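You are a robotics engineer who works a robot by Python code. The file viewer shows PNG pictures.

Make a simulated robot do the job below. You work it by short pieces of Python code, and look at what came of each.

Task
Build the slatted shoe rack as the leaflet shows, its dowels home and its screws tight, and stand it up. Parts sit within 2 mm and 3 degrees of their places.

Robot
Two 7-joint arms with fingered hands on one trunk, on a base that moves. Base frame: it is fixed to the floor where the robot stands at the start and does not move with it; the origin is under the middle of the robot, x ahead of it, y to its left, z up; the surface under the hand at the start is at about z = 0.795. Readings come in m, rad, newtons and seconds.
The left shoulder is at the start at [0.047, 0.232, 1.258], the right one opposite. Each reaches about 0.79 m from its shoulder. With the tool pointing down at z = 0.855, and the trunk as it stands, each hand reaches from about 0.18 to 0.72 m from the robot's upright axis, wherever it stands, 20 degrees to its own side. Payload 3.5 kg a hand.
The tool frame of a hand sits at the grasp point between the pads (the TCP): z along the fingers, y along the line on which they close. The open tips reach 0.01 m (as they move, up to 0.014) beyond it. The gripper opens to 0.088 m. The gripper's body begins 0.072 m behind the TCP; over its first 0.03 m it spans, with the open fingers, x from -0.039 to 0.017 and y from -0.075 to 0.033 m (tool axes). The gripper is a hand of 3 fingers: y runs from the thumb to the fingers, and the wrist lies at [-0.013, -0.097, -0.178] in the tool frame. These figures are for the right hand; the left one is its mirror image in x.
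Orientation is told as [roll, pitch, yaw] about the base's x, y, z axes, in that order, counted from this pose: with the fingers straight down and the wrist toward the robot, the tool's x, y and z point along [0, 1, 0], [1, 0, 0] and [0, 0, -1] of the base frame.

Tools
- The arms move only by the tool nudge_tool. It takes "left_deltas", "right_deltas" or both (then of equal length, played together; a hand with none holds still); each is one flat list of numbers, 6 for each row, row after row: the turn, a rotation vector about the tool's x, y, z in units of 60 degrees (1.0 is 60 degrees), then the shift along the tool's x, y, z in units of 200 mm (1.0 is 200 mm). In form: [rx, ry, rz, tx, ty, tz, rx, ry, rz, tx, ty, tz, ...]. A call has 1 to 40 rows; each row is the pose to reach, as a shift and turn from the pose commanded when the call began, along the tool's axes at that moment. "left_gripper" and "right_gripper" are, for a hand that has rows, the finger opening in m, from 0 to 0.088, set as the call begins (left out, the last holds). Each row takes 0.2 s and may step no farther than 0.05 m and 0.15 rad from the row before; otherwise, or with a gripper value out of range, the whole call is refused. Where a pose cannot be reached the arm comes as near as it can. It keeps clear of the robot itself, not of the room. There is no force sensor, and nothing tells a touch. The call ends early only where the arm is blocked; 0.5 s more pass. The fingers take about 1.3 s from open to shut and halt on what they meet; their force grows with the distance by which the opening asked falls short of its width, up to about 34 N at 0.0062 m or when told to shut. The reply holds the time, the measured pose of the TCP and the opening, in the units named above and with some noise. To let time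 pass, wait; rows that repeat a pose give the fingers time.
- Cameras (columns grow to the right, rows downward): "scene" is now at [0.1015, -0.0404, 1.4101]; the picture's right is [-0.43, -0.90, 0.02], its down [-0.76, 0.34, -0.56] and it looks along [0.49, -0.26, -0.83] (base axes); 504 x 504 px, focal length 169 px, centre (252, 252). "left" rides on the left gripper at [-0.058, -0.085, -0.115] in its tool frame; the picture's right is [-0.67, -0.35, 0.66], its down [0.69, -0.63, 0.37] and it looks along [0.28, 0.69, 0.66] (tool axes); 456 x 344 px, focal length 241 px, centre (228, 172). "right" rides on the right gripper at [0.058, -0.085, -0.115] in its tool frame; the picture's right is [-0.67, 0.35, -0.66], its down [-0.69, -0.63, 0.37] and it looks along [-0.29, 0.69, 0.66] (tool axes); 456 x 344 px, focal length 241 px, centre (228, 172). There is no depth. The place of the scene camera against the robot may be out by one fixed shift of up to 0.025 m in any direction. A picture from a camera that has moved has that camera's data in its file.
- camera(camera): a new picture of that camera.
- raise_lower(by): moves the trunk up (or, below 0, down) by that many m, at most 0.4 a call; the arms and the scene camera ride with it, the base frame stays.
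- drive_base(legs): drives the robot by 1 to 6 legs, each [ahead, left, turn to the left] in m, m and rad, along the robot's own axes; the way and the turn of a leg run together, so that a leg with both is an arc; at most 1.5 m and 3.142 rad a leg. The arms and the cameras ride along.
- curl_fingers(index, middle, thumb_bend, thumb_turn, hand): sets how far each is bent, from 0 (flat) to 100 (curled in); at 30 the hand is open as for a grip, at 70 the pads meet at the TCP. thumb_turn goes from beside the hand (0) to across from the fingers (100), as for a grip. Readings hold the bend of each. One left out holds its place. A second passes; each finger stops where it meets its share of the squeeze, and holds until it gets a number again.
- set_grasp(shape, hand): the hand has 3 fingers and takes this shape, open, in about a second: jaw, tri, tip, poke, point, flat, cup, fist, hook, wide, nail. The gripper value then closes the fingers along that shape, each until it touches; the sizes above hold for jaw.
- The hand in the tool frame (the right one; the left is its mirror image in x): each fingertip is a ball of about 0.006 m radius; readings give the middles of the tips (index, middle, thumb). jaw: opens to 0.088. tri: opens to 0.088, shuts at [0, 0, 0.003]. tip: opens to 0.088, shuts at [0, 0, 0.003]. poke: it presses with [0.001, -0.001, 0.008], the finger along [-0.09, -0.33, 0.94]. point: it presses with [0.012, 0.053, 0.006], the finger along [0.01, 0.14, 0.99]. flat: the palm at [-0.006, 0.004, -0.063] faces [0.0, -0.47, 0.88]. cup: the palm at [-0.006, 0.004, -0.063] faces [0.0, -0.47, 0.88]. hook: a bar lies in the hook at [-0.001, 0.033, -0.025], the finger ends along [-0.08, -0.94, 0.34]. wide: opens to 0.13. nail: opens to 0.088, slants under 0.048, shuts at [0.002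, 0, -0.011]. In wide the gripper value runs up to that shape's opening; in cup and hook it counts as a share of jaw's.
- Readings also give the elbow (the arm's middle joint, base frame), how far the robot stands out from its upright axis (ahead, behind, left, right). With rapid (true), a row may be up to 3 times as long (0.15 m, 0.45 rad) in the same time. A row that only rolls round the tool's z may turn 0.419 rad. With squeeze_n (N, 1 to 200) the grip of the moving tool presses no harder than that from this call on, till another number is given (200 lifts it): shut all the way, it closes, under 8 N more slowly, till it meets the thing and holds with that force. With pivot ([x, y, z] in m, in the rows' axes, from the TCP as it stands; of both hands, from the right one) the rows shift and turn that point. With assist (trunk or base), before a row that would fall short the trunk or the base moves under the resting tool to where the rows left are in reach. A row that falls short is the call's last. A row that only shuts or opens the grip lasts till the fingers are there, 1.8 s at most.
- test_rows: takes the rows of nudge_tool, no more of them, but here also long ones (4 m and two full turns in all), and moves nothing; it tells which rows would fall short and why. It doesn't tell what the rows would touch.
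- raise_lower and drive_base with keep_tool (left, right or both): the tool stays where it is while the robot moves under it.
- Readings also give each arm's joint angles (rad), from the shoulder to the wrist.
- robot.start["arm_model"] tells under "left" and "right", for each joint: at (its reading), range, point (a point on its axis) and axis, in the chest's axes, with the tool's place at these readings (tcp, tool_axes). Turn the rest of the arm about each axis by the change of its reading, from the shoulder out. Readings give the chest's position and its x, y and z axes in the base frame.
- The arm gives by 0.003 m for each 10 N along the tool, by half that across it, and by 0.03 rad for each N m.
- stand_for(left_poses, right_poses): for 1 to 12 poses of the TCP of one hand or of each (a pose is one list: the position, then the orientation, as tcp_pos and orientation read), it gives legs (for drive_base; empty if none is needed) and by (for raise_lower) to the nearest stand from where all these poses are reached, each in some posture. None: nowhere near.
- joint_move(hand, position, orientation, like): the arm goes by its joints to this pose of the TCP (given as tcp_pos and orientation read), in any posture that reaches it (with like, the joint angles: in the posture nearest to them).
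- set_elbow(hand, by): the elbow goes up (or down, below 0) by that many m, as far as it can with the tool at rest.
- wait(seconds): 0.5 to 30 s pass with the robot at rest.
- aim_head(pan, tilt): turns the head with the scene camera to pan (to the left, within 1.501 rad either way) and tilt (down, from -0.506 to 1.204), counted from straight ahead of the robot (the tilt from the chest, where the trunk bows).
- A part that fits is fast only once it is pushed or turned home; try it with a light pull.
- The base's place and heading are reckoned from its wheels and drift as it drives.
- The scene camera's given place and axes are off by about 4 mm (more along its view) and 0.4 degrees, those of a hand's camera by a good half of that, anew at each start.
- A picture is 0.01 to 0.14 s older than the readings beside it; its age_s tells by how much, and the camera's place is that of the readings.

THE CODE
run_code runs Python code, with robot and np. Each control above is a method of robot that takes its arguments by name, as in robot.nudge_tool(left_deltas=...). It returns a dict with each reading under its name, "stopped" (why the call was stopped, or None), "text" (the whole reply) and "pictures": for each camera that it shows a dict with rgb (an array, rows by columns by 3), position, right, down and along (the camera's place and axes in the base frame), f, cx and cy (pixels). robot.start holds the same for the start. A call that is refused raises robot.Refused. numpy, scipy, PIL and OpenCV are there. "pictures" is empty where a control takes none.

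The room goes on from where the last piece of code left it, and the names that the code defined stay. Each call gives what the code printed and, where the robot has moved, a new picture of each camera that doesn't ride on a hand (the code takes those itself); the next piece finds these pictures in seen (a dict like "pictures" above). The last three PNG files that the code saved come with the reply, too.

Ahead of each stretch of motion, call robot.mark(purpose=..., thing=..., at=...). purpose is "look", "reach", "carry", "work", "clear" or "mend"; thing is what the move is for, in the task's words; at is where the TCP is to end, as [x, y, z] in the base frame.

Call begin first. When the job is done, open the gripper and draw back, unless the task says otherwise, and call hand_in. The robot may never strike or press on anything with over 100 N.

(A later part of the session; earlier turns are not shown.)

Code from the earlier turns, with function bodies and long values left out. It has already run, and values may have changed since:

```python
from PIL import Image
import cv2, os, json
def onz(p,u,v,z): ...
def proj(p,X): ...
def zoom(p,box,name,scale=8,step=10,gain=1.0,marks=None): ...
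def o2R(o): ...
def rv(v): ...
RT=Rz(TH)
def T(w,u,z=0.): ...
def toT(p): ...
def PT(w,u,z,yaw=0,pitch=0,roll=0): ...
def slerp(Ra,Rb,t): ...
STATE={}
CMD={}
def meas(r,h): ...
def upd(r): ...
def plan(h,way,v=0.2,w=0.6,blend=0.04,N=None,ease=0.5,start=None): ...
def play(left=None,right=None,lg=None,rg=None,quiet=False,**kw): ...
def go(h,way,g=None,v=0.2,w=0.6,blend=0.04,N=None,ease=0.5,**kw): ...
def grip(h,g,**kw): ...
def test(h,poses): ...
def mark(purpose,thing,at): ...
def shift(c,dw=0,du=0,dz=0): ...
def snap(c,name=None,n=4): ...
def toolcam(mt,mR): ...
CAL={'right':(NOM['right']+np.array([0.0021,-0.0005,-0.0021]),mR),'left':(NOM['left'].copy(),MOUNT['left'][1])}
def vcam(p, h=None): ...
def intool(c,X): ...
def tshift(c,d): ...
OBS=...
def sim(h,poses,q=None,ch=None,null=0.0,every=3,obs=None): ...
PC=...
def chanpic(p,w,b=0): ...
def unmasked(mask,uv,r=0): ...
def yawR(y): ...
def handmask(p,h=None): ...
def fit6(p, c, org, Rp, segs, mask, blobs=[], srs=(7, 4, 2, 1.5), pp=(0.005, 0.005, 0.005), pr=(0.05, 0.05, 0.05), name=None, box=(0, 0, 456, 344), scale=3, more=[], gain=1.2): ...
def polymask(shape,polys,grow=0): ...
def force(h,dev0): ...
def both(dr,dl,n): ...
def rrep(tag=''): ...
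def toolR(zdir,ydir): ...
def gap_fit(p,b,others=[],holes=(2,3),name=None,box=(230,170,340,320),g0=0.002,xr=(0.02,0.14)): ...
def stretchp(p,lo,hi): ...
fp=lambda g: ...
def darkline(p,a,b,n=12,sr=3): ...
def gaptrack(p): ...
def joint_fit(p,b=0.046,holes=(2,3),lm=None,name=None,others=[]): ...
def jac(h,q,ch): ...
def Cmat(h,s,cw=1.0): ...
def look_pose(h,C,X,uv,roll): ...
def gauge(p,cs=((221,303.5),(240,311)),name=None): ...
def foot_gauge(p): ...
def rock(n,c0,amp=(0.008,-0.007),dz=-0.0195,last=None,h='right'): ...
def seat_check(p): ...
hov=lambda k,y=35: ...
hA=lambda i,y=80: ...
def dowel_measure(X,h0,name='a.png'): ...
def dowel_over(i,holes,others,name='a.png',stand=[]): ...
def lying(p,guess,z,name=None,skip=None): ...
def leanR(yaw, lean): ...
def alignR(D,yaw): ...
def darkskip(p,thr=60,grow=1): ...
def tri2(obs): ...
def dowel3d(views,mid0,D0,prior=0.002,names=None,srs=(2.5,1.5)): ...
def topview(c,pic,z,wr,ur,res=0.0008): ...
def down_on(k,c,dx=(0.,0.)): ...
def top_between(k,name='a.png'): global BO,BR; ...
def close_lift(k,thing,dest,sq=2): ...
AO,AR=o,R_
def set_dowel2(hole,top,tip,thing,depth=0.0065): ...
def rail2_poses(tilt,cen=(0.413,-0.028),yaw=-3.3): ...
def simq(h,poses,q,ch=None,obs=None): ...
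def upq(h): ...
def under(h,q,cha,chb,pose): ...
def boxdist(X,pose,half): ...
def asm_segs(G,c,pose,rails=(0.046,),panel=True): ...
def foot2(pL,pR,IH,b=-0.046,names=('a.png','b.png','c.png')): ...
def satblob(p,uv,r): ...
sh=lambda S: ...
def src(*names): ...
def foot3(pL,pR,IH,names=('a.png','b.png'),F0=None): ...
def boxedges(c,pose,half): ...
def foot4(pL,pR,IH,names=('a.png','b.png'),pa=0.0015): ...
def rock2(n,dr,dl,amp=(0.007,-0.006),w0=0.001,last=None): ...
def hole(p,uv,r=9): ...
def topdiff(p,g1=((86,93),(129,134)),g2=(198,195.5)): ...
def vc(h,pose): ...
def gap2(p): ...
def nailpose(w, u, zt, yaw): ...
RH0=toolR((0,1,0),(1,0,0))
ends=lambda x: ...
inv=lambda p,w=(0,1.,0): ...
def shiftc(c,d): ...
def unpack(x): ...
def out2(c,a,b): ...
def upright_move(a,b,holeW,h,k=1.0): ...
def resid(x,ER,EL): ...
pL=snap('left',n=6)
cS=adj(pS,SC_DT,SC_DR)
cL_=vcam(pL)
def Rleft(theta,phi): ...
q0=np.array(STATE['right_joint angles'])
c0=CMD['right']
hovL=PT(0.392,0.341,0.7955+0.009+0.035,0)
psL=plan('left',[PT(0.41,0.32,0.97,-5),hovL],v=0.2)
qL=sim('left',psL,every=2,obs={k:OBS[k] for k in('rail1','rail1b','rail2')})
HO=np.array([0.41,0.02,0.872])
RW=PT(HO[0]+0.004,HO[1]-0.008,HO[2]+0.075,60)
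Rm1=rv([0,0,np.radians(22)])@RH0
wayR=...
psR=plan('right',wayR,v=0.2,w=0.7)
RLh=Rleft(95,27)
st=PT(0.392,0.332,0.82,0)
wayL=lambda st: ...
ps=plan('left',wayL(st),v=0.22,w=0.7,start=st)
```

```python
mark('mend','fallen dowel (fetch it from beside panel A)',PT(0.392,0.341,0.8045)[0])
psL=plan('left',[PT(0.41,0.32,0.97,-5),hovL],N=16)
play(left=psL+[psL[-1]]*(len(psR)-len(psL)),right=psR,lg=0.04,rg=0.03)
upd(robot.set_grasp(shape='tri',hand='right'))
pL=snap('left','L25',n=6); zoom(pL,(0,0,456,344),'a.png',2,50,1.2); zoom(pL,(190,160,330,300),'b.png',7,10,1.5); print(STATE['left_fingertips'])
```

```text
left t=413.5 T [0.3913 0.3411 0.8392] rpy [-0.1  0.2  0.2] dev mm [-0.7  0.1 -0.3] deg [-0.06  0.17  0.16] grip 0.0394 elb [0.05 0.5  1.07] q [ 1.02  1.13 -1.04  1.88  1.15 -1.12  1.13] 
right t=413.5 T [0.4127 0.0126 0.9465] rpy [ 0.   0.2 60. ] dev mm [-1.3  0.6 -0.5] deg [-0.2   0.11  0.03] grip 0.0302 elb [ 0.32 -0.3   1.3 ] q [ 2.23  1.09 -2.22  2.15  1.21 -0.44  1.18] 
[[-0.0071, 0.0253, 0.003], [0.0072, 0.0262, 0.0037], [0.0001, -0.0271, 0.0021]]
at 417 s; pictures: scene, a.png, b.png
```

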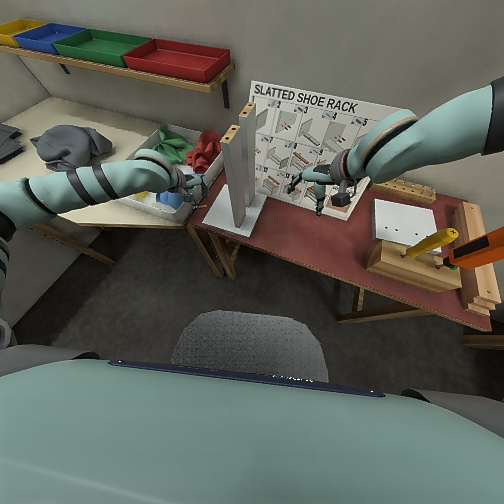

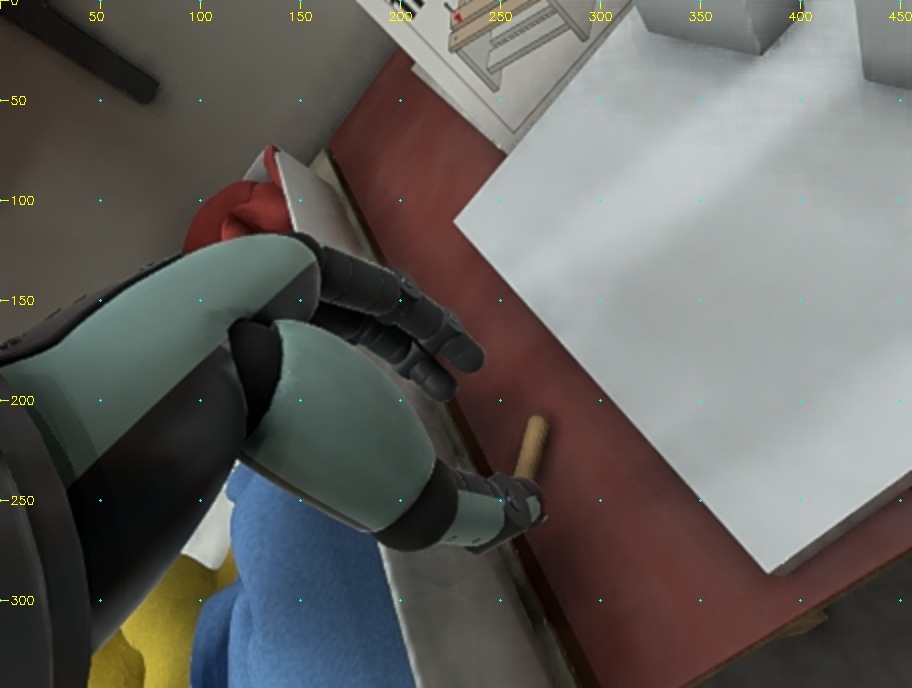

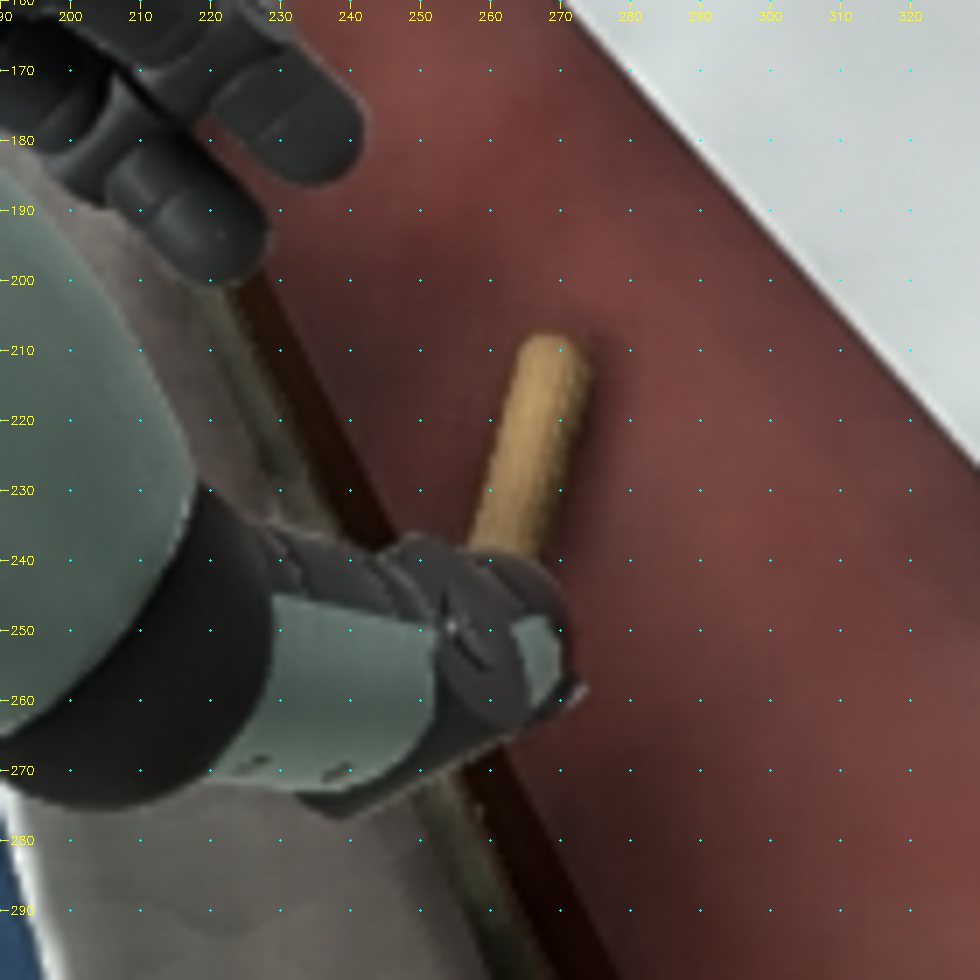

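```python
cL_=vcam(pL); G=chanpic(pL,(0.33,0.33,0.34)); m=handmask(pL)
sg=asm_segs(G,cL_,(AO,AR),rails=())
oA,RA=fit6(pL,cL_,AO,AR,sg,m,pp=(0.003,0.003,0.003),pr=(0.003,0.003,0.01),name='a.png',box=(200,0,456,344),scale=3); print(toT(oA),{k:toT(oA+RA@v).round(4) for k,v in PC.items()})
zt=oA[2]-0.018
mk=polymask(pL['rgb'].shape,[np.array([[230,235],[256,237],[268,239],[276,260],[230,280]])],1)
x=lying(inv(pL),[0.3925,0.3475,np.radians(-47)],zt,name='b.png',skip=lambda a:not unmasked(mk,a,0.5)[0])
print('table z',zt,'edge',[toT(onz(cL_,*uv,zt)).round(4) for uv in((228,200),(246,236),(260,268),(282,315))])
print('rim',[toT(onz(cL_,*uv,0.858)).round(4) for uv in((190,272),(207,343))])
```

```text
fit6 d mm [1.  0.4 1.8] deg [-0.01 -0.03  0.76] sd [0.1 0.2 0.4] [0.17 0.14 0.1 ] edges [(30, -0.0), (30, -0.0), (30, -0.0)] blobs []
[0.42462632 0.18873639 0.8143654 ] {'nl': array([0.332 , 0.1357, 0.8143]), 'nr': array([0.5218, 0.1445, 0.8144]), 'fl': array([0.3241, 0.3055, 0.8144]), 'fr': array([0.5139, 0.3143, 0.8145])}
lying [0.3934 0.3472] dir -49.2 rms 0.44 49
table z 0.7963654046660337 edge [array([0.4424, 0.3663, 0.7964]), array([0.402 , 0.366 , 0.7964]), array([0.3747, 0.3673, 0.7964]), array([0.3426, 0.3678, 0.7964])]
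rim [array([0.3702, 0.3747, 0.858 ]), array([0.3361, 0.3756, 0.858 ])]
at 417 s; pictures: a.png, b.png
```

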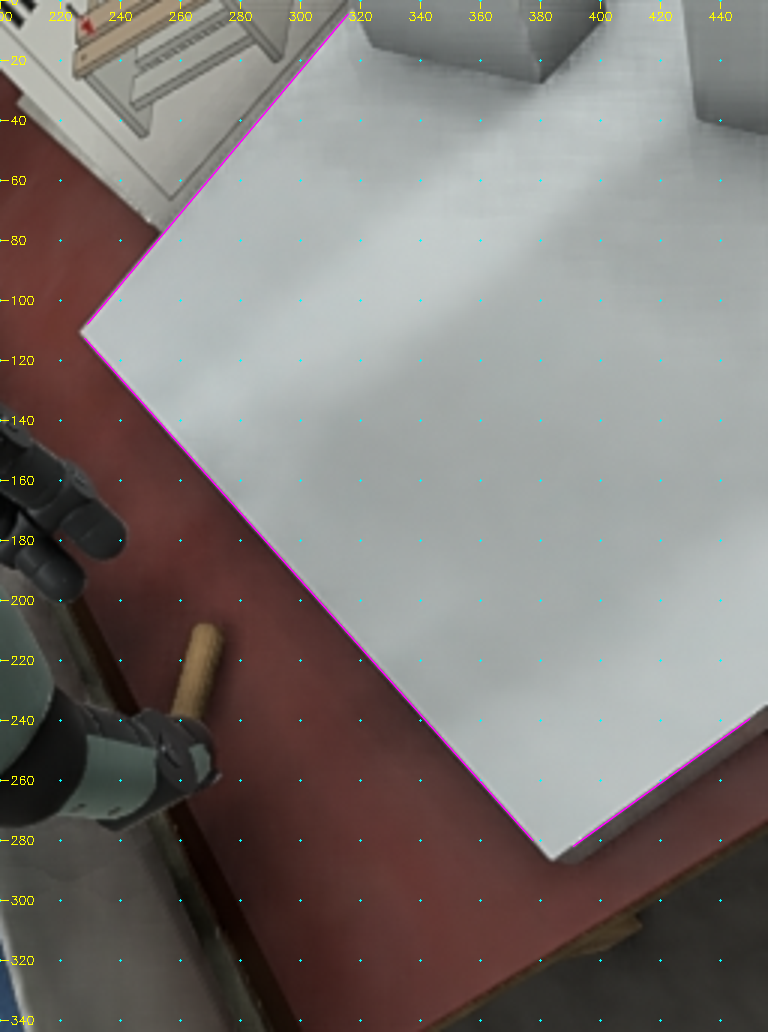

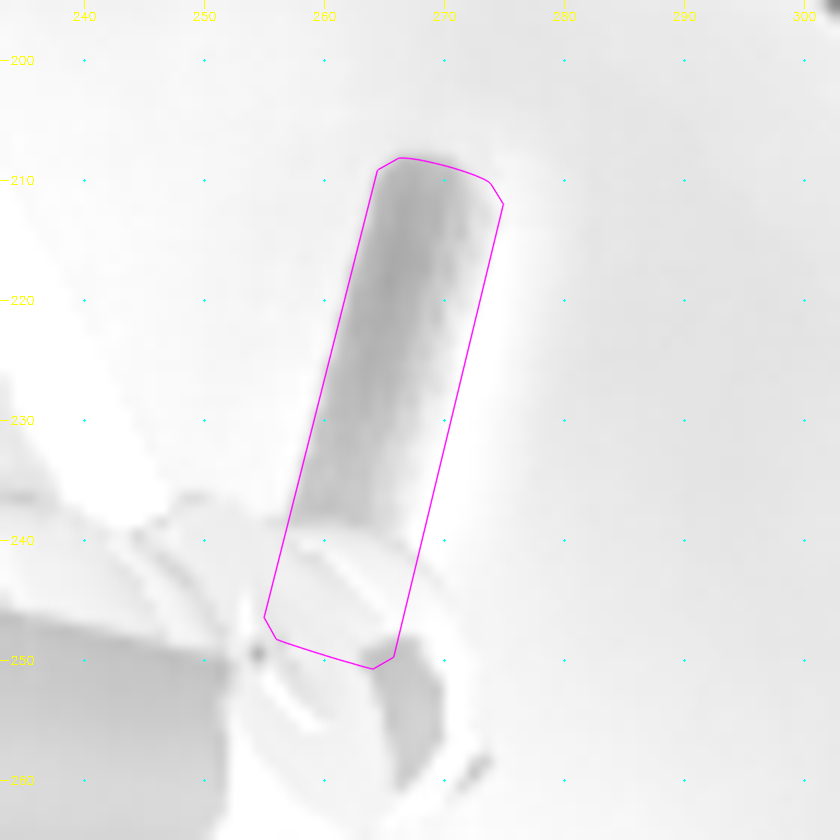

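```python
zt=0.7964; Rq=leanR(15,-12); offL=CMD['left'][0]-vcam(pL)['tool'][0]
ctr=T(0.3934,0.3472,0)+0.003*T(-0.259,0.966,0); tipmid=np.array([0,0,0.003])
cq=(ctr+[0,0,zt+0.0075]-Rq@tipmid+offL*[1,1,0.5],Rq); print(toT(cq[0]))
dev0=(meas(STATE,'left')[0]-CMD['left'][0])[2]
go('left',[shift(cq,dz=0.02),cq],g=0.028,v=0.05,w=0.5,blend=0.008,squeeze_n=3); print('F',force('left',dev0),STATE['left_fingertips'])
pL=snap('left',n=6); zoom(pL,(150,130,310,290),'a.png',6,10,1.6)
pS=snap('scene'); zoom(pS,(160,150,240,230),'b.png',10,10,1.4)
```

```text
[0.3934867  0.34949085 0.80698444]
left t=420.8 T [0.3933 0.3511 0.8079] rpy [12.   0.1 15.2] dev mm [-0.2  1.6  0.9] deg [-0.05  0.1   0.17] grip 0.0275 elb [0.08 0.48 1.04] q [ 1.04  0.97 -1.12  1.84  0.98 -1.54  1.56] 
F 4.051857325995112 [[-0.0071, 0.0197, 0.0022], [0.0076, 0.0197, 0.0025], [-0.0001, -0.0202, 0.0028]]
at 425 s; pictures: scene, a.png, b.png
```

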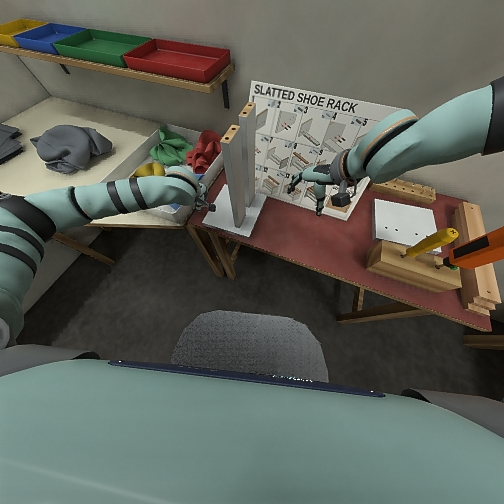

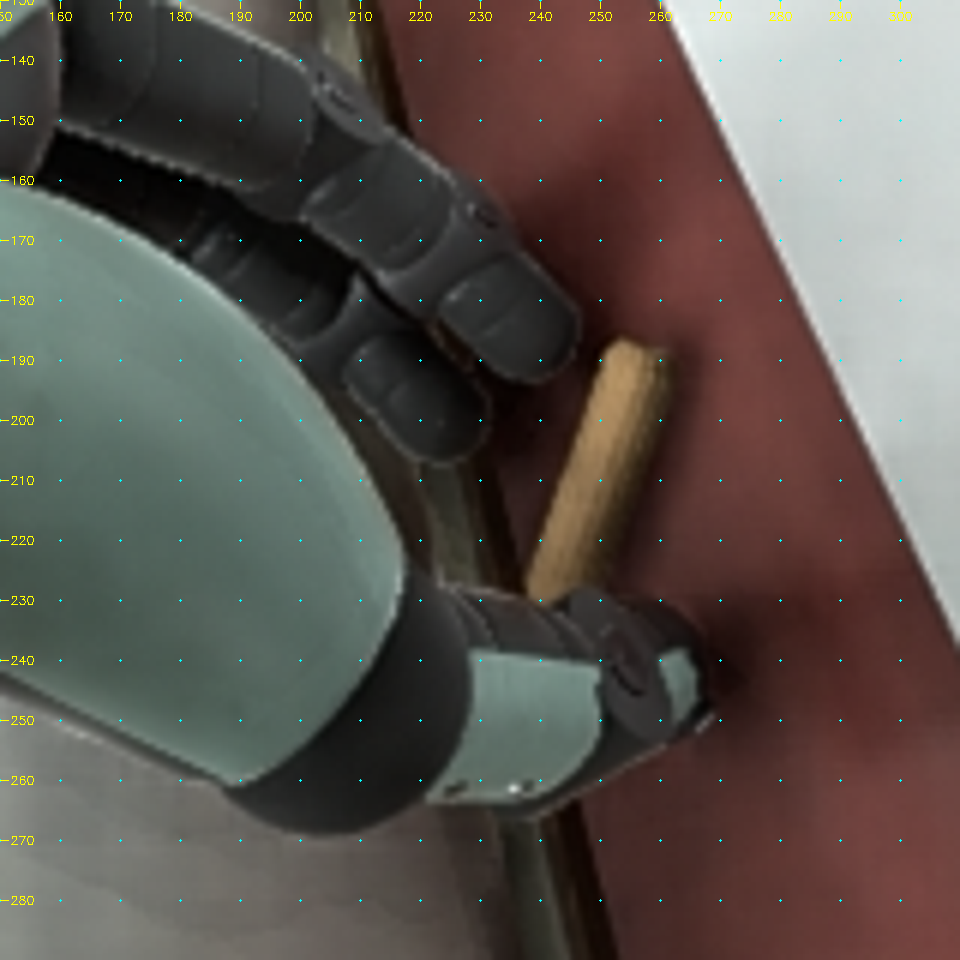

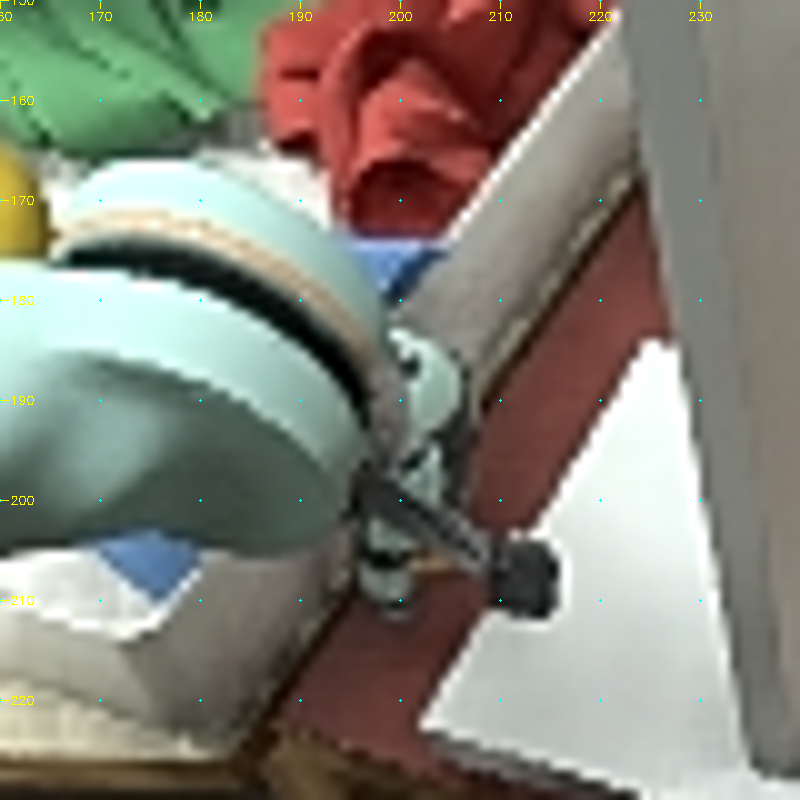

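```python
mk=polymask(pL['rgb'].shape,[np.array([[220,227],[244,229],[247,226],[268,235],[268,260],[220,270]])],1)
x=lying(inv(pL),[0.3934,0.3472,np.radians(-49)],zt,skip=lambda a:not unmasked(mk,a,0.5)[0]); print((intool(vcam(pL),T(x[0],x[1],zt+0.004))*1e3).round(1))
play(left=[shift(cq,du=-0.0015)],lg=0.005,squeeze_n=2); play(left=[CMD['left']],quiet=True) if STATE['left_grip_width']>0.011 else None
print(STATE['left_fingertips'])
pL=snap('left',n=6); zoom(pL,(190,160,290,260),'a.png',9,10,1.7)
```

```text
lying [0.3942 0.3487] dir -49.6 rms 0.19 48
[-4.   0.2  6.8]
left t=427.8 T [0.393  0.3486 0.8079] rpy [12.   0.1 15.2] dev mm [-0.4  0.7  0.9] deg [-0.05  0.1   0.17] grip 0.0184 elb [0.08 0.48 1.04] q [ 1.04  0.97 -1.12  1.85  0.99 -1.54  1.57] 
[[-0.0087, 0.0075, 0.0038], [0.0069, 0.0082, 0.003], [-0.0012, -0.0093, 0.0018]]
at 431 s; pictures: scene, a.png
```

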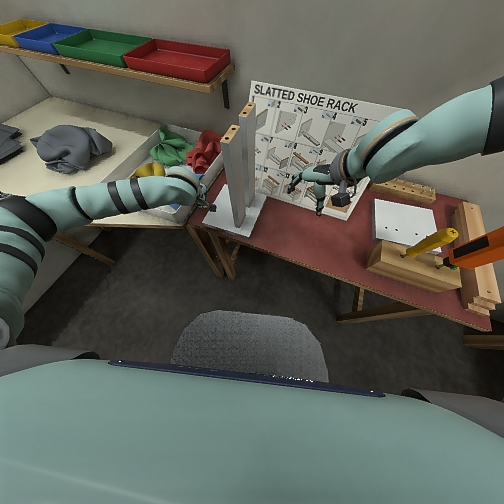

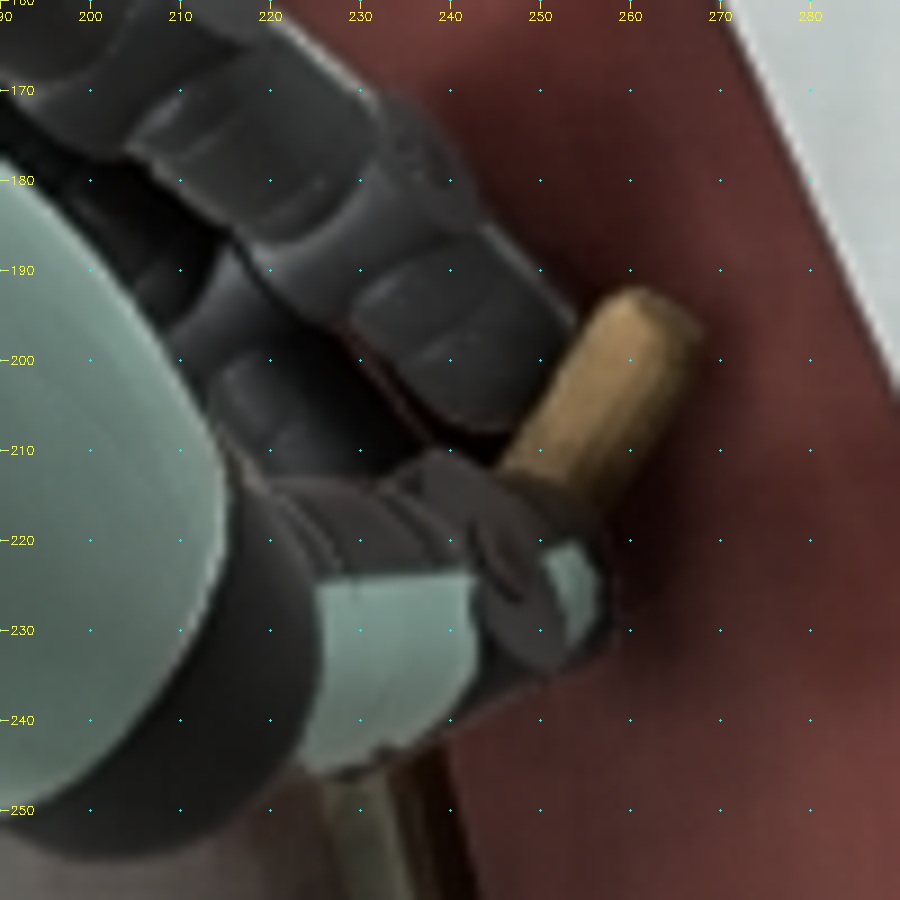

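```python
mk=polymask(pL['rgb'].shape,[np.array([[215,212],[237,209],[246,211],[257,215],[260,235],[215,250]]),np.array([[240,190],[253,195],[249,205],[243,211],[235,205]])],1)
x=lying(inv(pL),[0.392,0.345,np.radians(-68)],zt,name='a.png',skip=lambda a:not unmasked(mk,a,0.5)[0]); dT=intool(vcam(pL),T(x[0],x[1],zt+0.004)); print((dT*1e3).round(1),STATE['left_grip_width'])
```

```text
lying [0.3932 0.3468] dir -77.3 rms 0.22 13
[-3.6 -0.3  7. ] 0.0078
at 431 s; pictures: a.png
```

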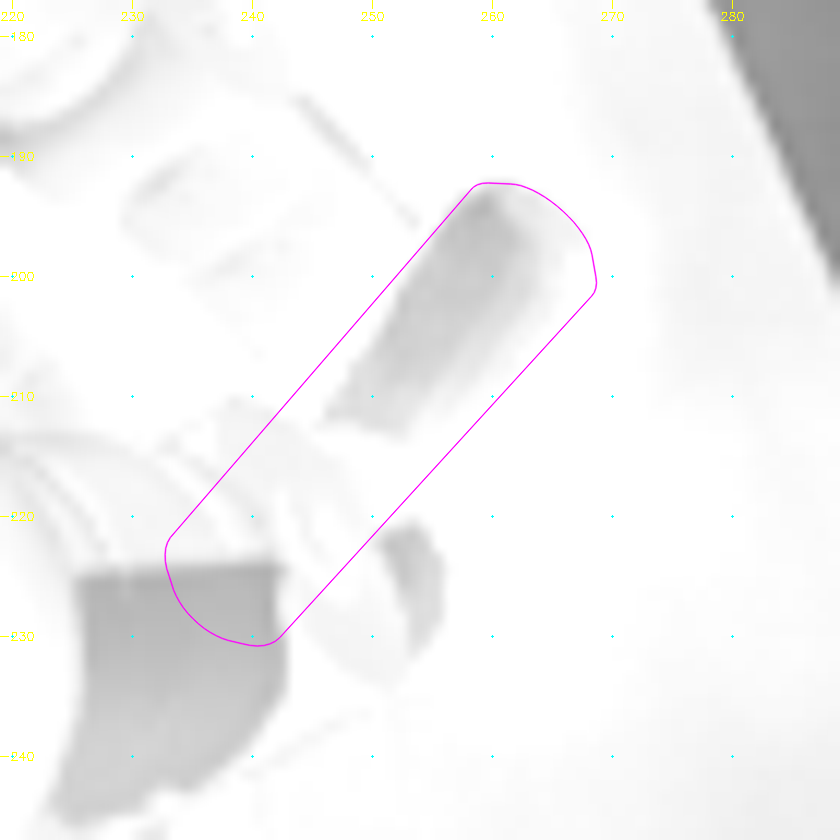

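```python
c0=CMD['left']; piv=c0[0]+c0[1]@dT; M=rv([0,0,np.radians(-17)])
c1=(piv+T(0,-0.0165,0)+M@(c0[0]-piv),M@c0[1])
go('left',[c1],v=0.03,w=0.4); print(STATE['left_fingertips'])
def nailposeL(w,u,z,yaw): R_=yawR(yaw); return (T(w,u,z)-R_@np.array([-0.002,0,-0.011]),R_)
hN=nailposeL(0.393,0.333,zt+0.04,0)
play(left=[c1,c1]+plan('left',[shift(c1,dz=0.012),hN],v=0.06,w=0.5,blend=0.006),lg=0.022)
upd(robot.set_grasp(shape='nail',hand='left'))
pL=snap('left',n=6); zoom(pL,(200,140,330,290),'a.png',6,10,1.6); print(STATE['left_fingertips'])
```

```text
left t=435.0 T [0.393  0.3326 0.8078] rpy [12.3  0.  -1.7] dev mm [-1.1  1.2  0.8] deg [ 0.26 -0.01  0.26] grip 0.0033 elb [0.07 0.49 1.05] q [ 1.04  1.02 -1.16  1.88  0.94 -1.28  1.25] 
[[-0.0072, 0.0065, 0.0028], [0.0069, 0.0082, 0.003], [0.0003, -0.0093, 0.0028]]
left t=437.9 T [0.3928 0.336  0.8256] rpy [ 0.2  0.  -0.2] dev mm [-0.2  1.   0.2] deg [ 0.23 -0.   -0.19] grip 0.0218 elb [0.05 0.5  1.06] q [ 1.02  1.11 -1.09  1.87  1.09 -1.09  1.16] 
[[-0.0012, 0.0483, 0.0018], [0.007, -0.0028, -0.0368], [-0.0004, -0.0492, 0.0021]]
at 442 s; pictures: scene, a.png
```

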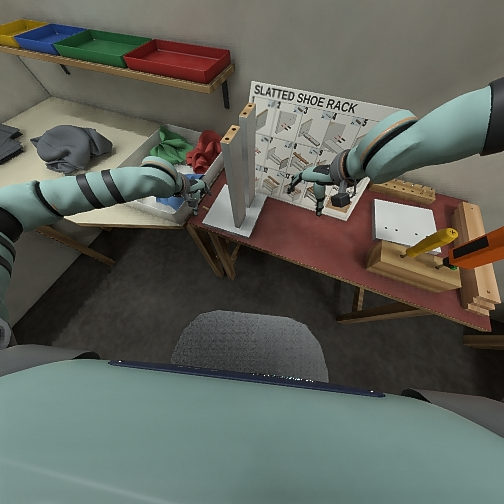

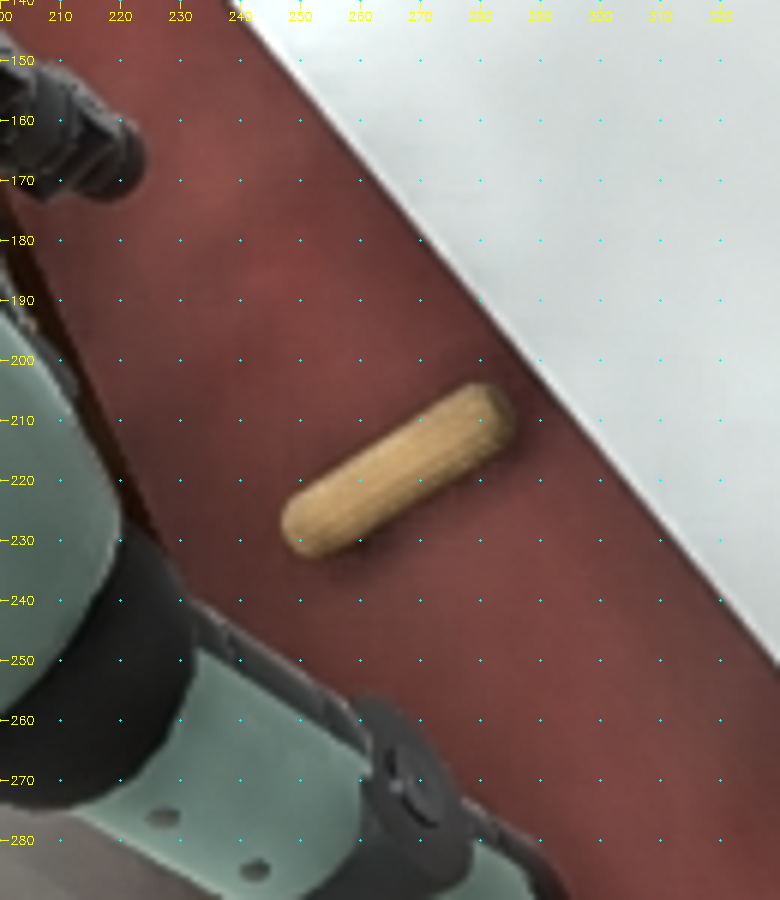

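```python
r=robot.camera(camera='left'); print({k:r[k] for k in r if k in('clock','stopped')})
pL2=snap('left',n=4); pS1=snap('scene',n=4)
x=lying(inv(pL),[0.393,0.33,np.radians(-90)],zt); x=lying(inv(pL2),[0.393,0.33,np.radians(-90)],zt,name='a.png')
r=robot.camera(camera='left'); print(r['clock'],r['right_fingertips'],r['right_tcp_pos'],r['right_elbow'])
zoom(pS1,(90,110,260,240),'b.png',5,20,1.3)
```

```text
{'stopped': None}
lying [0.3927 0.3327] dir -100.2 rms 0.26 88
lying [0.3927 0.3327] dir -100.2 rms 0.26 88
Traceback (most recent call last):
  File "code244", line 4, in <module>
    r=robot.camera(camera='left'); print(r['clock'],r['right_fingertips'],r['right_tcp_pos'],r['right_elbow'])
                                         ~^^^^^^^^^
KeyError: 'clock'
at 448 s; pictures: a.png
```

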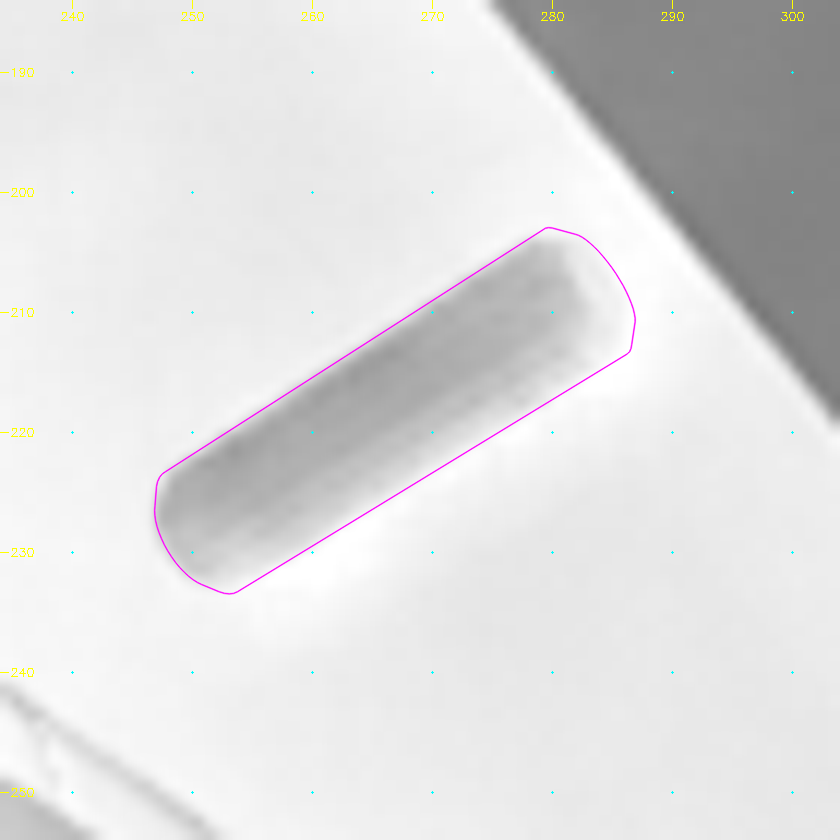

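```python
s0=dict(STATE); upd(robot.wait(seconds=0.5))
for k in('clock','right_tcp_pos','right_joint angles','right_elbow','right_fingertips','left_joint angles','chest position','head pan, tilt','robot x, y, heading'): print(k,s0[k],STATE[k])
pS2=snap('scene',n=4); d=np.abs(cv2.GaussianBlur(pS2['rgb']-pS1['rgb'],(0,0),1.0)).max(2); print(d.max(),np.unravel_index(d.argmax(),d.shape))
Image.fromarray(np.hstack([np.clip(pS2['rgb'],0,255).astype(np.uint8),np.repeat(np.clip(d*15,0,255).astype(np.uint8)[:,:,None],3,2)])).save('a.png')
zoom(pS2,(90,110,260,240),'b.png',5,20,1.3)
```

```text
clock 439.1 450.3
right_tcp_pos [0.3984, -0.1087, 0.9466] [0.3984, -0.1087, 0.9466]
right_joint angles [2.231, 1.091, -2.224, 2.147, 1.21, -0.44, 1.187] [2.231, 1.091, -2.224, 2.147, 1.208, -0.44, 1.187]
right_elbow [0.2233, -0.3835, 1.3007] [0.2233, -0.3835, 1.3007]
right_fingertips [[0.0068, 0.0497, 0.0019], [-0.008, 0.0504, 0.0038], [-0.0003, -0.0506, 0.0014]] [[0.0068, 0.0497, 0.0019], [-0.008, 0.0504, 0.0038], [-0.0003, -0.0506, 0.0014]]
left_joint angles [1.025, 1.11, -1.084, 1.866, 1.089, -1.087, 1.155] [1.025, 1.11, -1.084, 1.866, 1.089, -1.087, 1.155]
chest position [-0.0484, 0.0003, 1.1327] [-0.0484, 0.0003, 1.1327]
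head pan, tilt [0.099, 0.951] [0.099, 0.951]
robot x, y, heading [-0.0699, -0.0013, 0.0] [-0.0699, -0.0013, 0.0]
5.737571 (np.int64(138), np.int64(15))
at 452 s; pictures: scene, a.png, b.png
```

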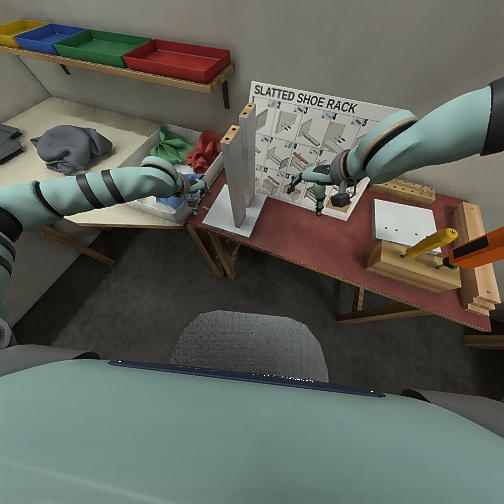

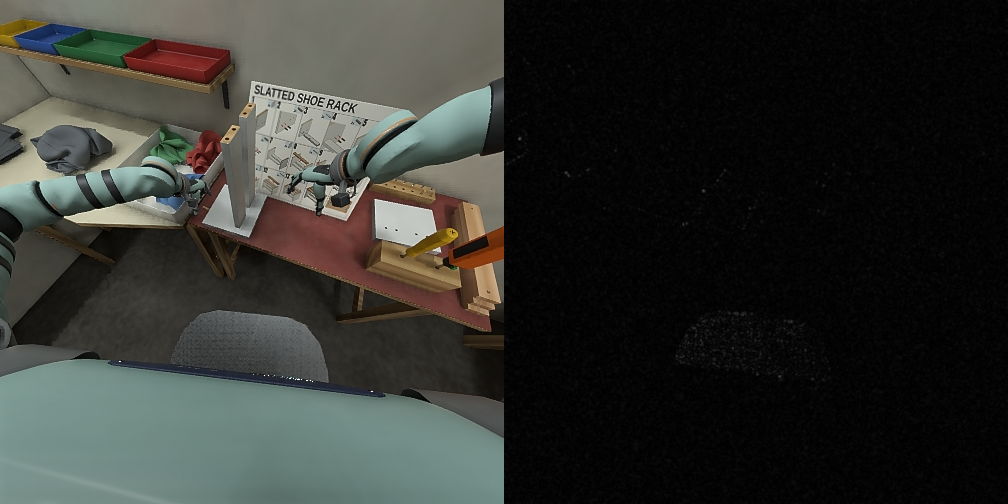

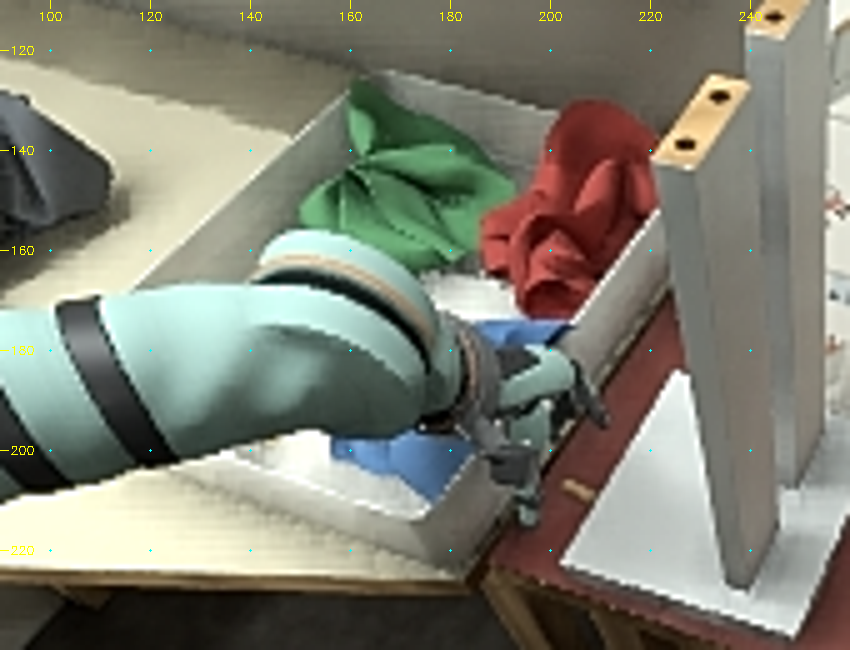

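```python
RN=leanR(-9,-4); offL=CMD['left'][0]-vcam(pL)['tool'][0]; print(toT(offL))
nl=lambda z:(T(0.3933,0.3360,z)-RN@np.array([-0.002,-0.0005,-0.011])+offL*[1,1,0.5],RN)
RW2=PT(0.408,0.02,0.932,55)
dev0=(meas(STATE,'left')[0]-CMD['left'][0])[2]
mark('mend','fallen dowel (pick it up with the nail pinch)',nl(zt+0.006)[0])
psL=plan('left',[nl(zt+0.03)],N=5)+plan('left',[nl(zt+0.0075)],N=4,start=nl(zt+0.03))
play(left=psL,right=plan('right',[RW2],N=9),lg=0.018,rg=0.019,squeeze_n=5); print('F',force('left',dev0),STATE['left_fingertips'])
pL=snap('left',n=4); TL=toolcam(*CAL['left']); zoom(pL,(190,170,280,260),'a.png',10,10,1.8,marks=[proj(TL,np.array(t)) for t in STATE['left_fingertips']])
```

```text
[ 0.00026964 -0.00131877 -0.0006    ]
left t=454.8 T [0.395  0.3372 0.7945] rpy [ 4.  -0.1 -8.8] dev mm [ 0.5 -0.1  1.7] deg [-0.06 -0.11  0.22] grip 0.0176 elb [0.05 0.5  1.05] q [ 0.99  1.07 -1.12  1.79  1.03 -0.96  0.93] 
right t=454.8 T [0.4062 0.0198 0.9313] rpy [-0.2  0.3 55.4] dev mm [-1.8 -0.2 -0.7] deg [-0.38  0.06  0.39] grip 0.02 elb [ 0.34 -0.3   1.29] q [ 2.14  1.07 -2.13  2.17  1.09 -0.59  1.44] 
F 4.112305351233007 [[-0.0012, 0.0144, -0.0102], [0.0072, -0.0022, -0.0398], [-0.0022, -0.0161, -0.0107]]
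at 455 s; pictures: scene, a.png
```

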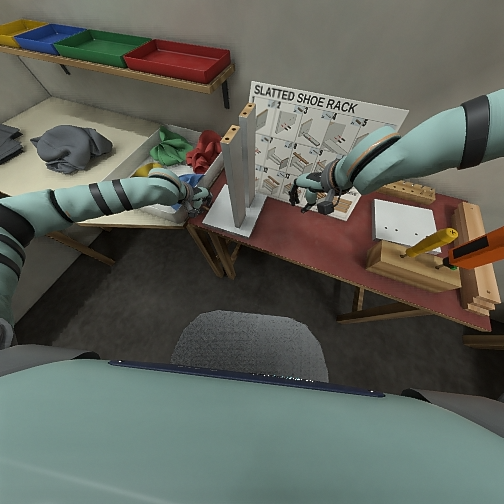

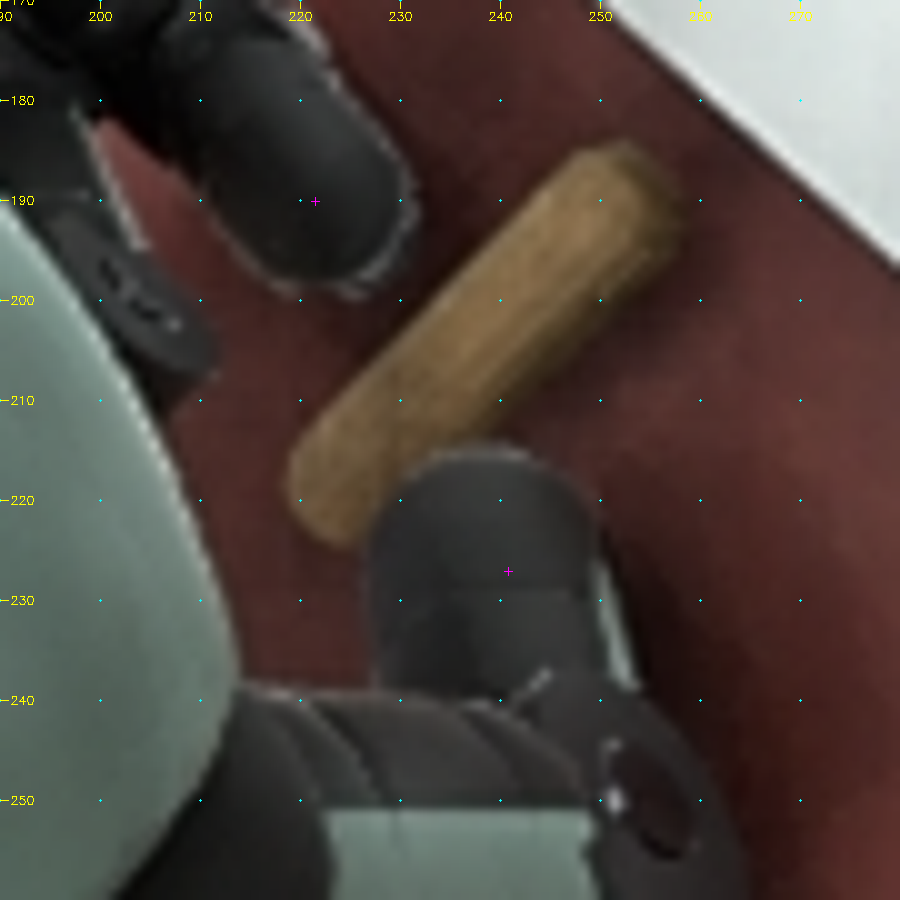

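```python
mk=polymask(pL['rgb'].shape,[np.array([[226,226],[230,216],[238,213],[248,218],[252,240],[226,240]])],1)
for z in(0.7955,0.7964,0.7975):
    x=lying(inv(pL),[0.3927,0.333,np.radians(-100)],z,name='a.png' if z==0.7964 else None,skip=lambda a:not unmasked(mk,a,0.5)[0]); print((intool(vcam(pL),T(x[0],x[1],z+0.004))*1e3).round(1))
st=shift(CMD['left'],dz=0.022)
psC=plan('left',wayL(st),v=0.22,w=0.7,start=st); print(len(psC)); test('left',[st]+psC)
print(simq('left',psC,np.array(STATE['left_joint angles']),obs={k:OBS[k] for k in('rail1','rail1b','tray')}))
```

```text
lying [0.3949 0.3327] dir -100.0 rms 0.23 57
[-4.1  0.6 -5.3]
lying [0.394  0.3322] dir -100.0 rms 0.26 57
[-4.7 -0.2 -6.2]
lying [0.3929 0.3315] dir -100.0 rms 0.32 58
[-5.4 -1.2 -7.4]
16
every row is in reach
left fingertips at the last pose, as now bent (base frame): [[0.41, -0.088, 0.874], [0.388, -0.062, 0.862], [0.38, -0.092, 0.874]]
(array([ 0.30407702,  0.09836706, -0.6449178 ,  1.66592892,  0.18404081,
       -0.08420807,  1.63833902]), {'e': 0.0, 'm': 0.178, 'rail1': 0.027, 'rail1b': 0.047, 'tray': 0.014, 'leaf': 0.109, 'body': 0.117}, array([-0.02,  0.25,  0.83]))
at 455 s; pictures: scene, a.png
```

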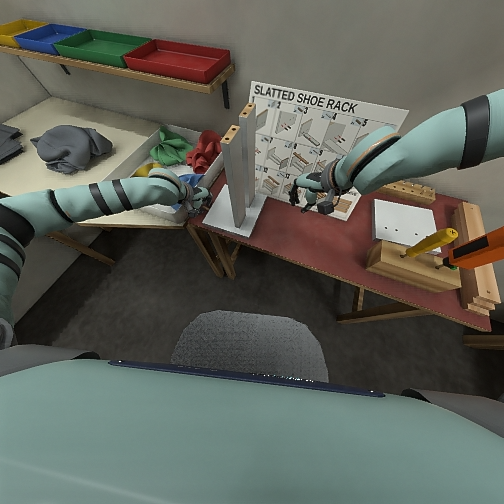

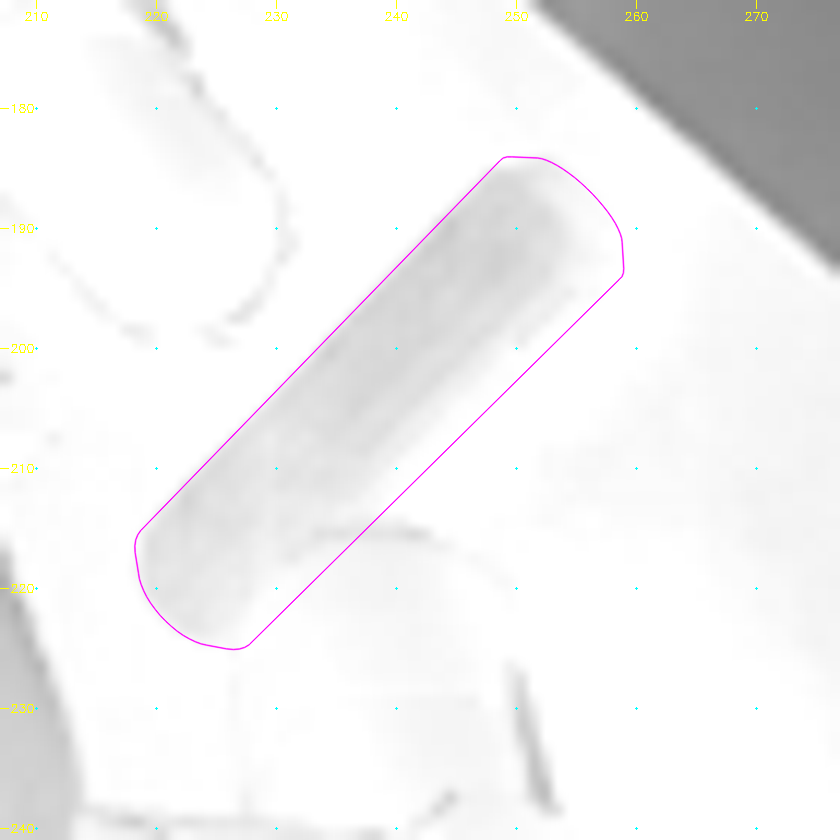

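```python
cN=shift(tshift(CMD['left'],(0.0008,0.0005,0)),dz=-0.003)
go('left',[cN],N=1); print('F',force('left',dev0),STATE['left_fingertips'])
grip('left',0.0,squeeze_n=5); print(STATE['left_fingertips'])
play(left=[shift(cN,dz=0.008)]); print(STATE['left_fingertips'])
pL=snap('left',n=3); a_=zoom(pL,(200,175,270,245),'a.png',10,10,1.9,marks=[proj(TL,np.array(t)) for t in STATE['left_fingertips']])
```

```text
left t=455.2 T [0.3944 0.3382 0.7911] rpy [ 4.  -0.1 -8.8] dev mm [-0.8  0.1  1.3] deg [-0.06 -0.11  0.22] grip 0.0183 elb [0.06 0.49 1.05] q [ 0.99  1.07 -1.12  1.78  1.03 -0.96  0.93] 
F 2.592954754582211 [[-0.0021, 0.0152, -0.0111], [0.0072, -0.0022, -0.0398], [-0.0022, -0.0161, -0.0107]]
left t=456.7 T [0.3942 0.3383 0.7908] rpy [ 4.  -0.1 -8.8] dev mm [-0.9  0.3  1. ] deg [-0.06 -0.11  0.22] grip 0.0037 elb [0.06 0.49 1.05] q [ 0.99  1.07 -1.12  1.78  1.03 -0.96  0.93] 
[[-0.0032, 0.0055, -0.011], [0.0071, -0.0029, -0.044], [-0.0014, -0.0107, -0.0123]]
left t=457.2 T [0.3949 0.3392 0.7981] rpy [ 4.  -0.1 -8.8] dev mm [-0.2  1.1  0.3] deg [-0.06 -0.11  0.22] grip 0.0035 elb [0.06 0.49 1.05] q [ 1.    1.08 -1.12  1.8   1.05 -0.97  0.93] 
[[-0.0032, 0.0055, -0.011], [0.0077, -0.0028, -0.0468], [-0.0014, -0.0107, -0.0123]]
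at 457 s; pictures: scene, a.png
```

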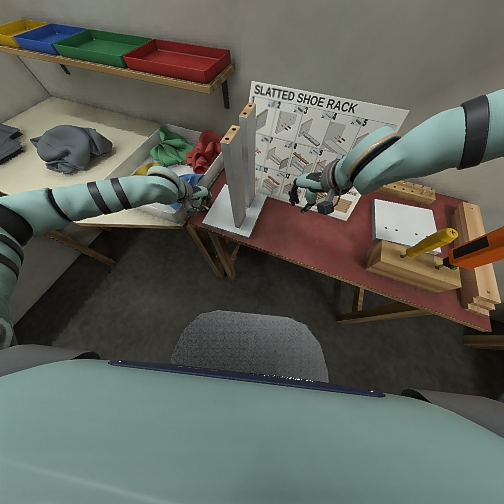

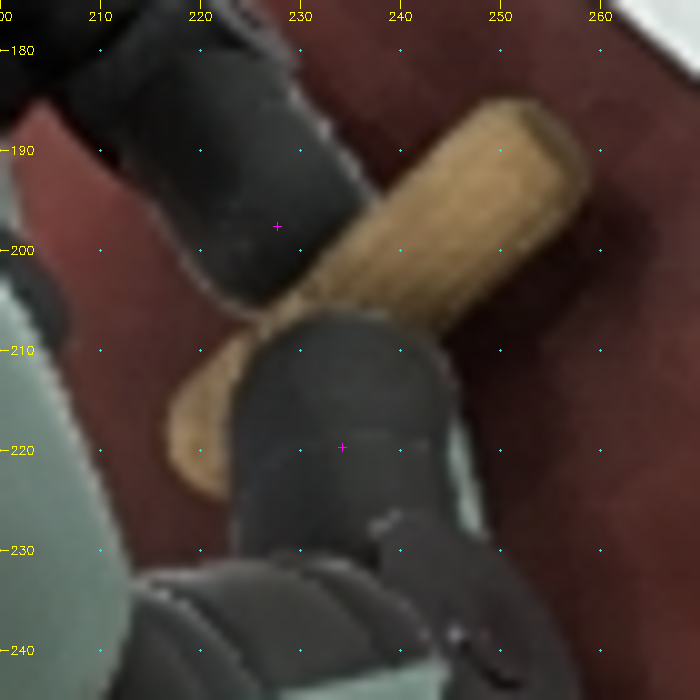

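```python
mark('mend','fallen dowel (carry it to the right hand)',T(*HO))
play(left=[shift(cN,dz=0.016),shift(cN,dz=0.024),shift(cN,dz=0.032,dw=-0.002,du=-0.003)],squeeze_n=2); print(STATE['left_fingertips'])
pL=snap('left',n=3); b_=zoom(pL,(200,175,270,245),None,10,10,1.9,marks=[proj(TL,np.array(t)) for t in STATE['left_fingertips']]); Image.fromarray(np.hstack([a_,b_])).save('a.png')
```

```text
left t=458.3 T [0.3919 0.3351 0.8221] rpy [ 4.  -0.1 -8.8] dev mm [-1.2  0.1  0.3] deg [-0.06 -0.11  0.22] grip 0.003 elb [0.06 0.5  1.06] q [ 1.03  1.11 -1.1   1.85  1.1  -1.02  0.96] 
[[-0.0028, 0.0055, -0.0097], [0.007, -0.0027, -0.0451], [-0.0016, -0.0107, -0.0114]]
at 458 s; pictures: scene, a.png
```

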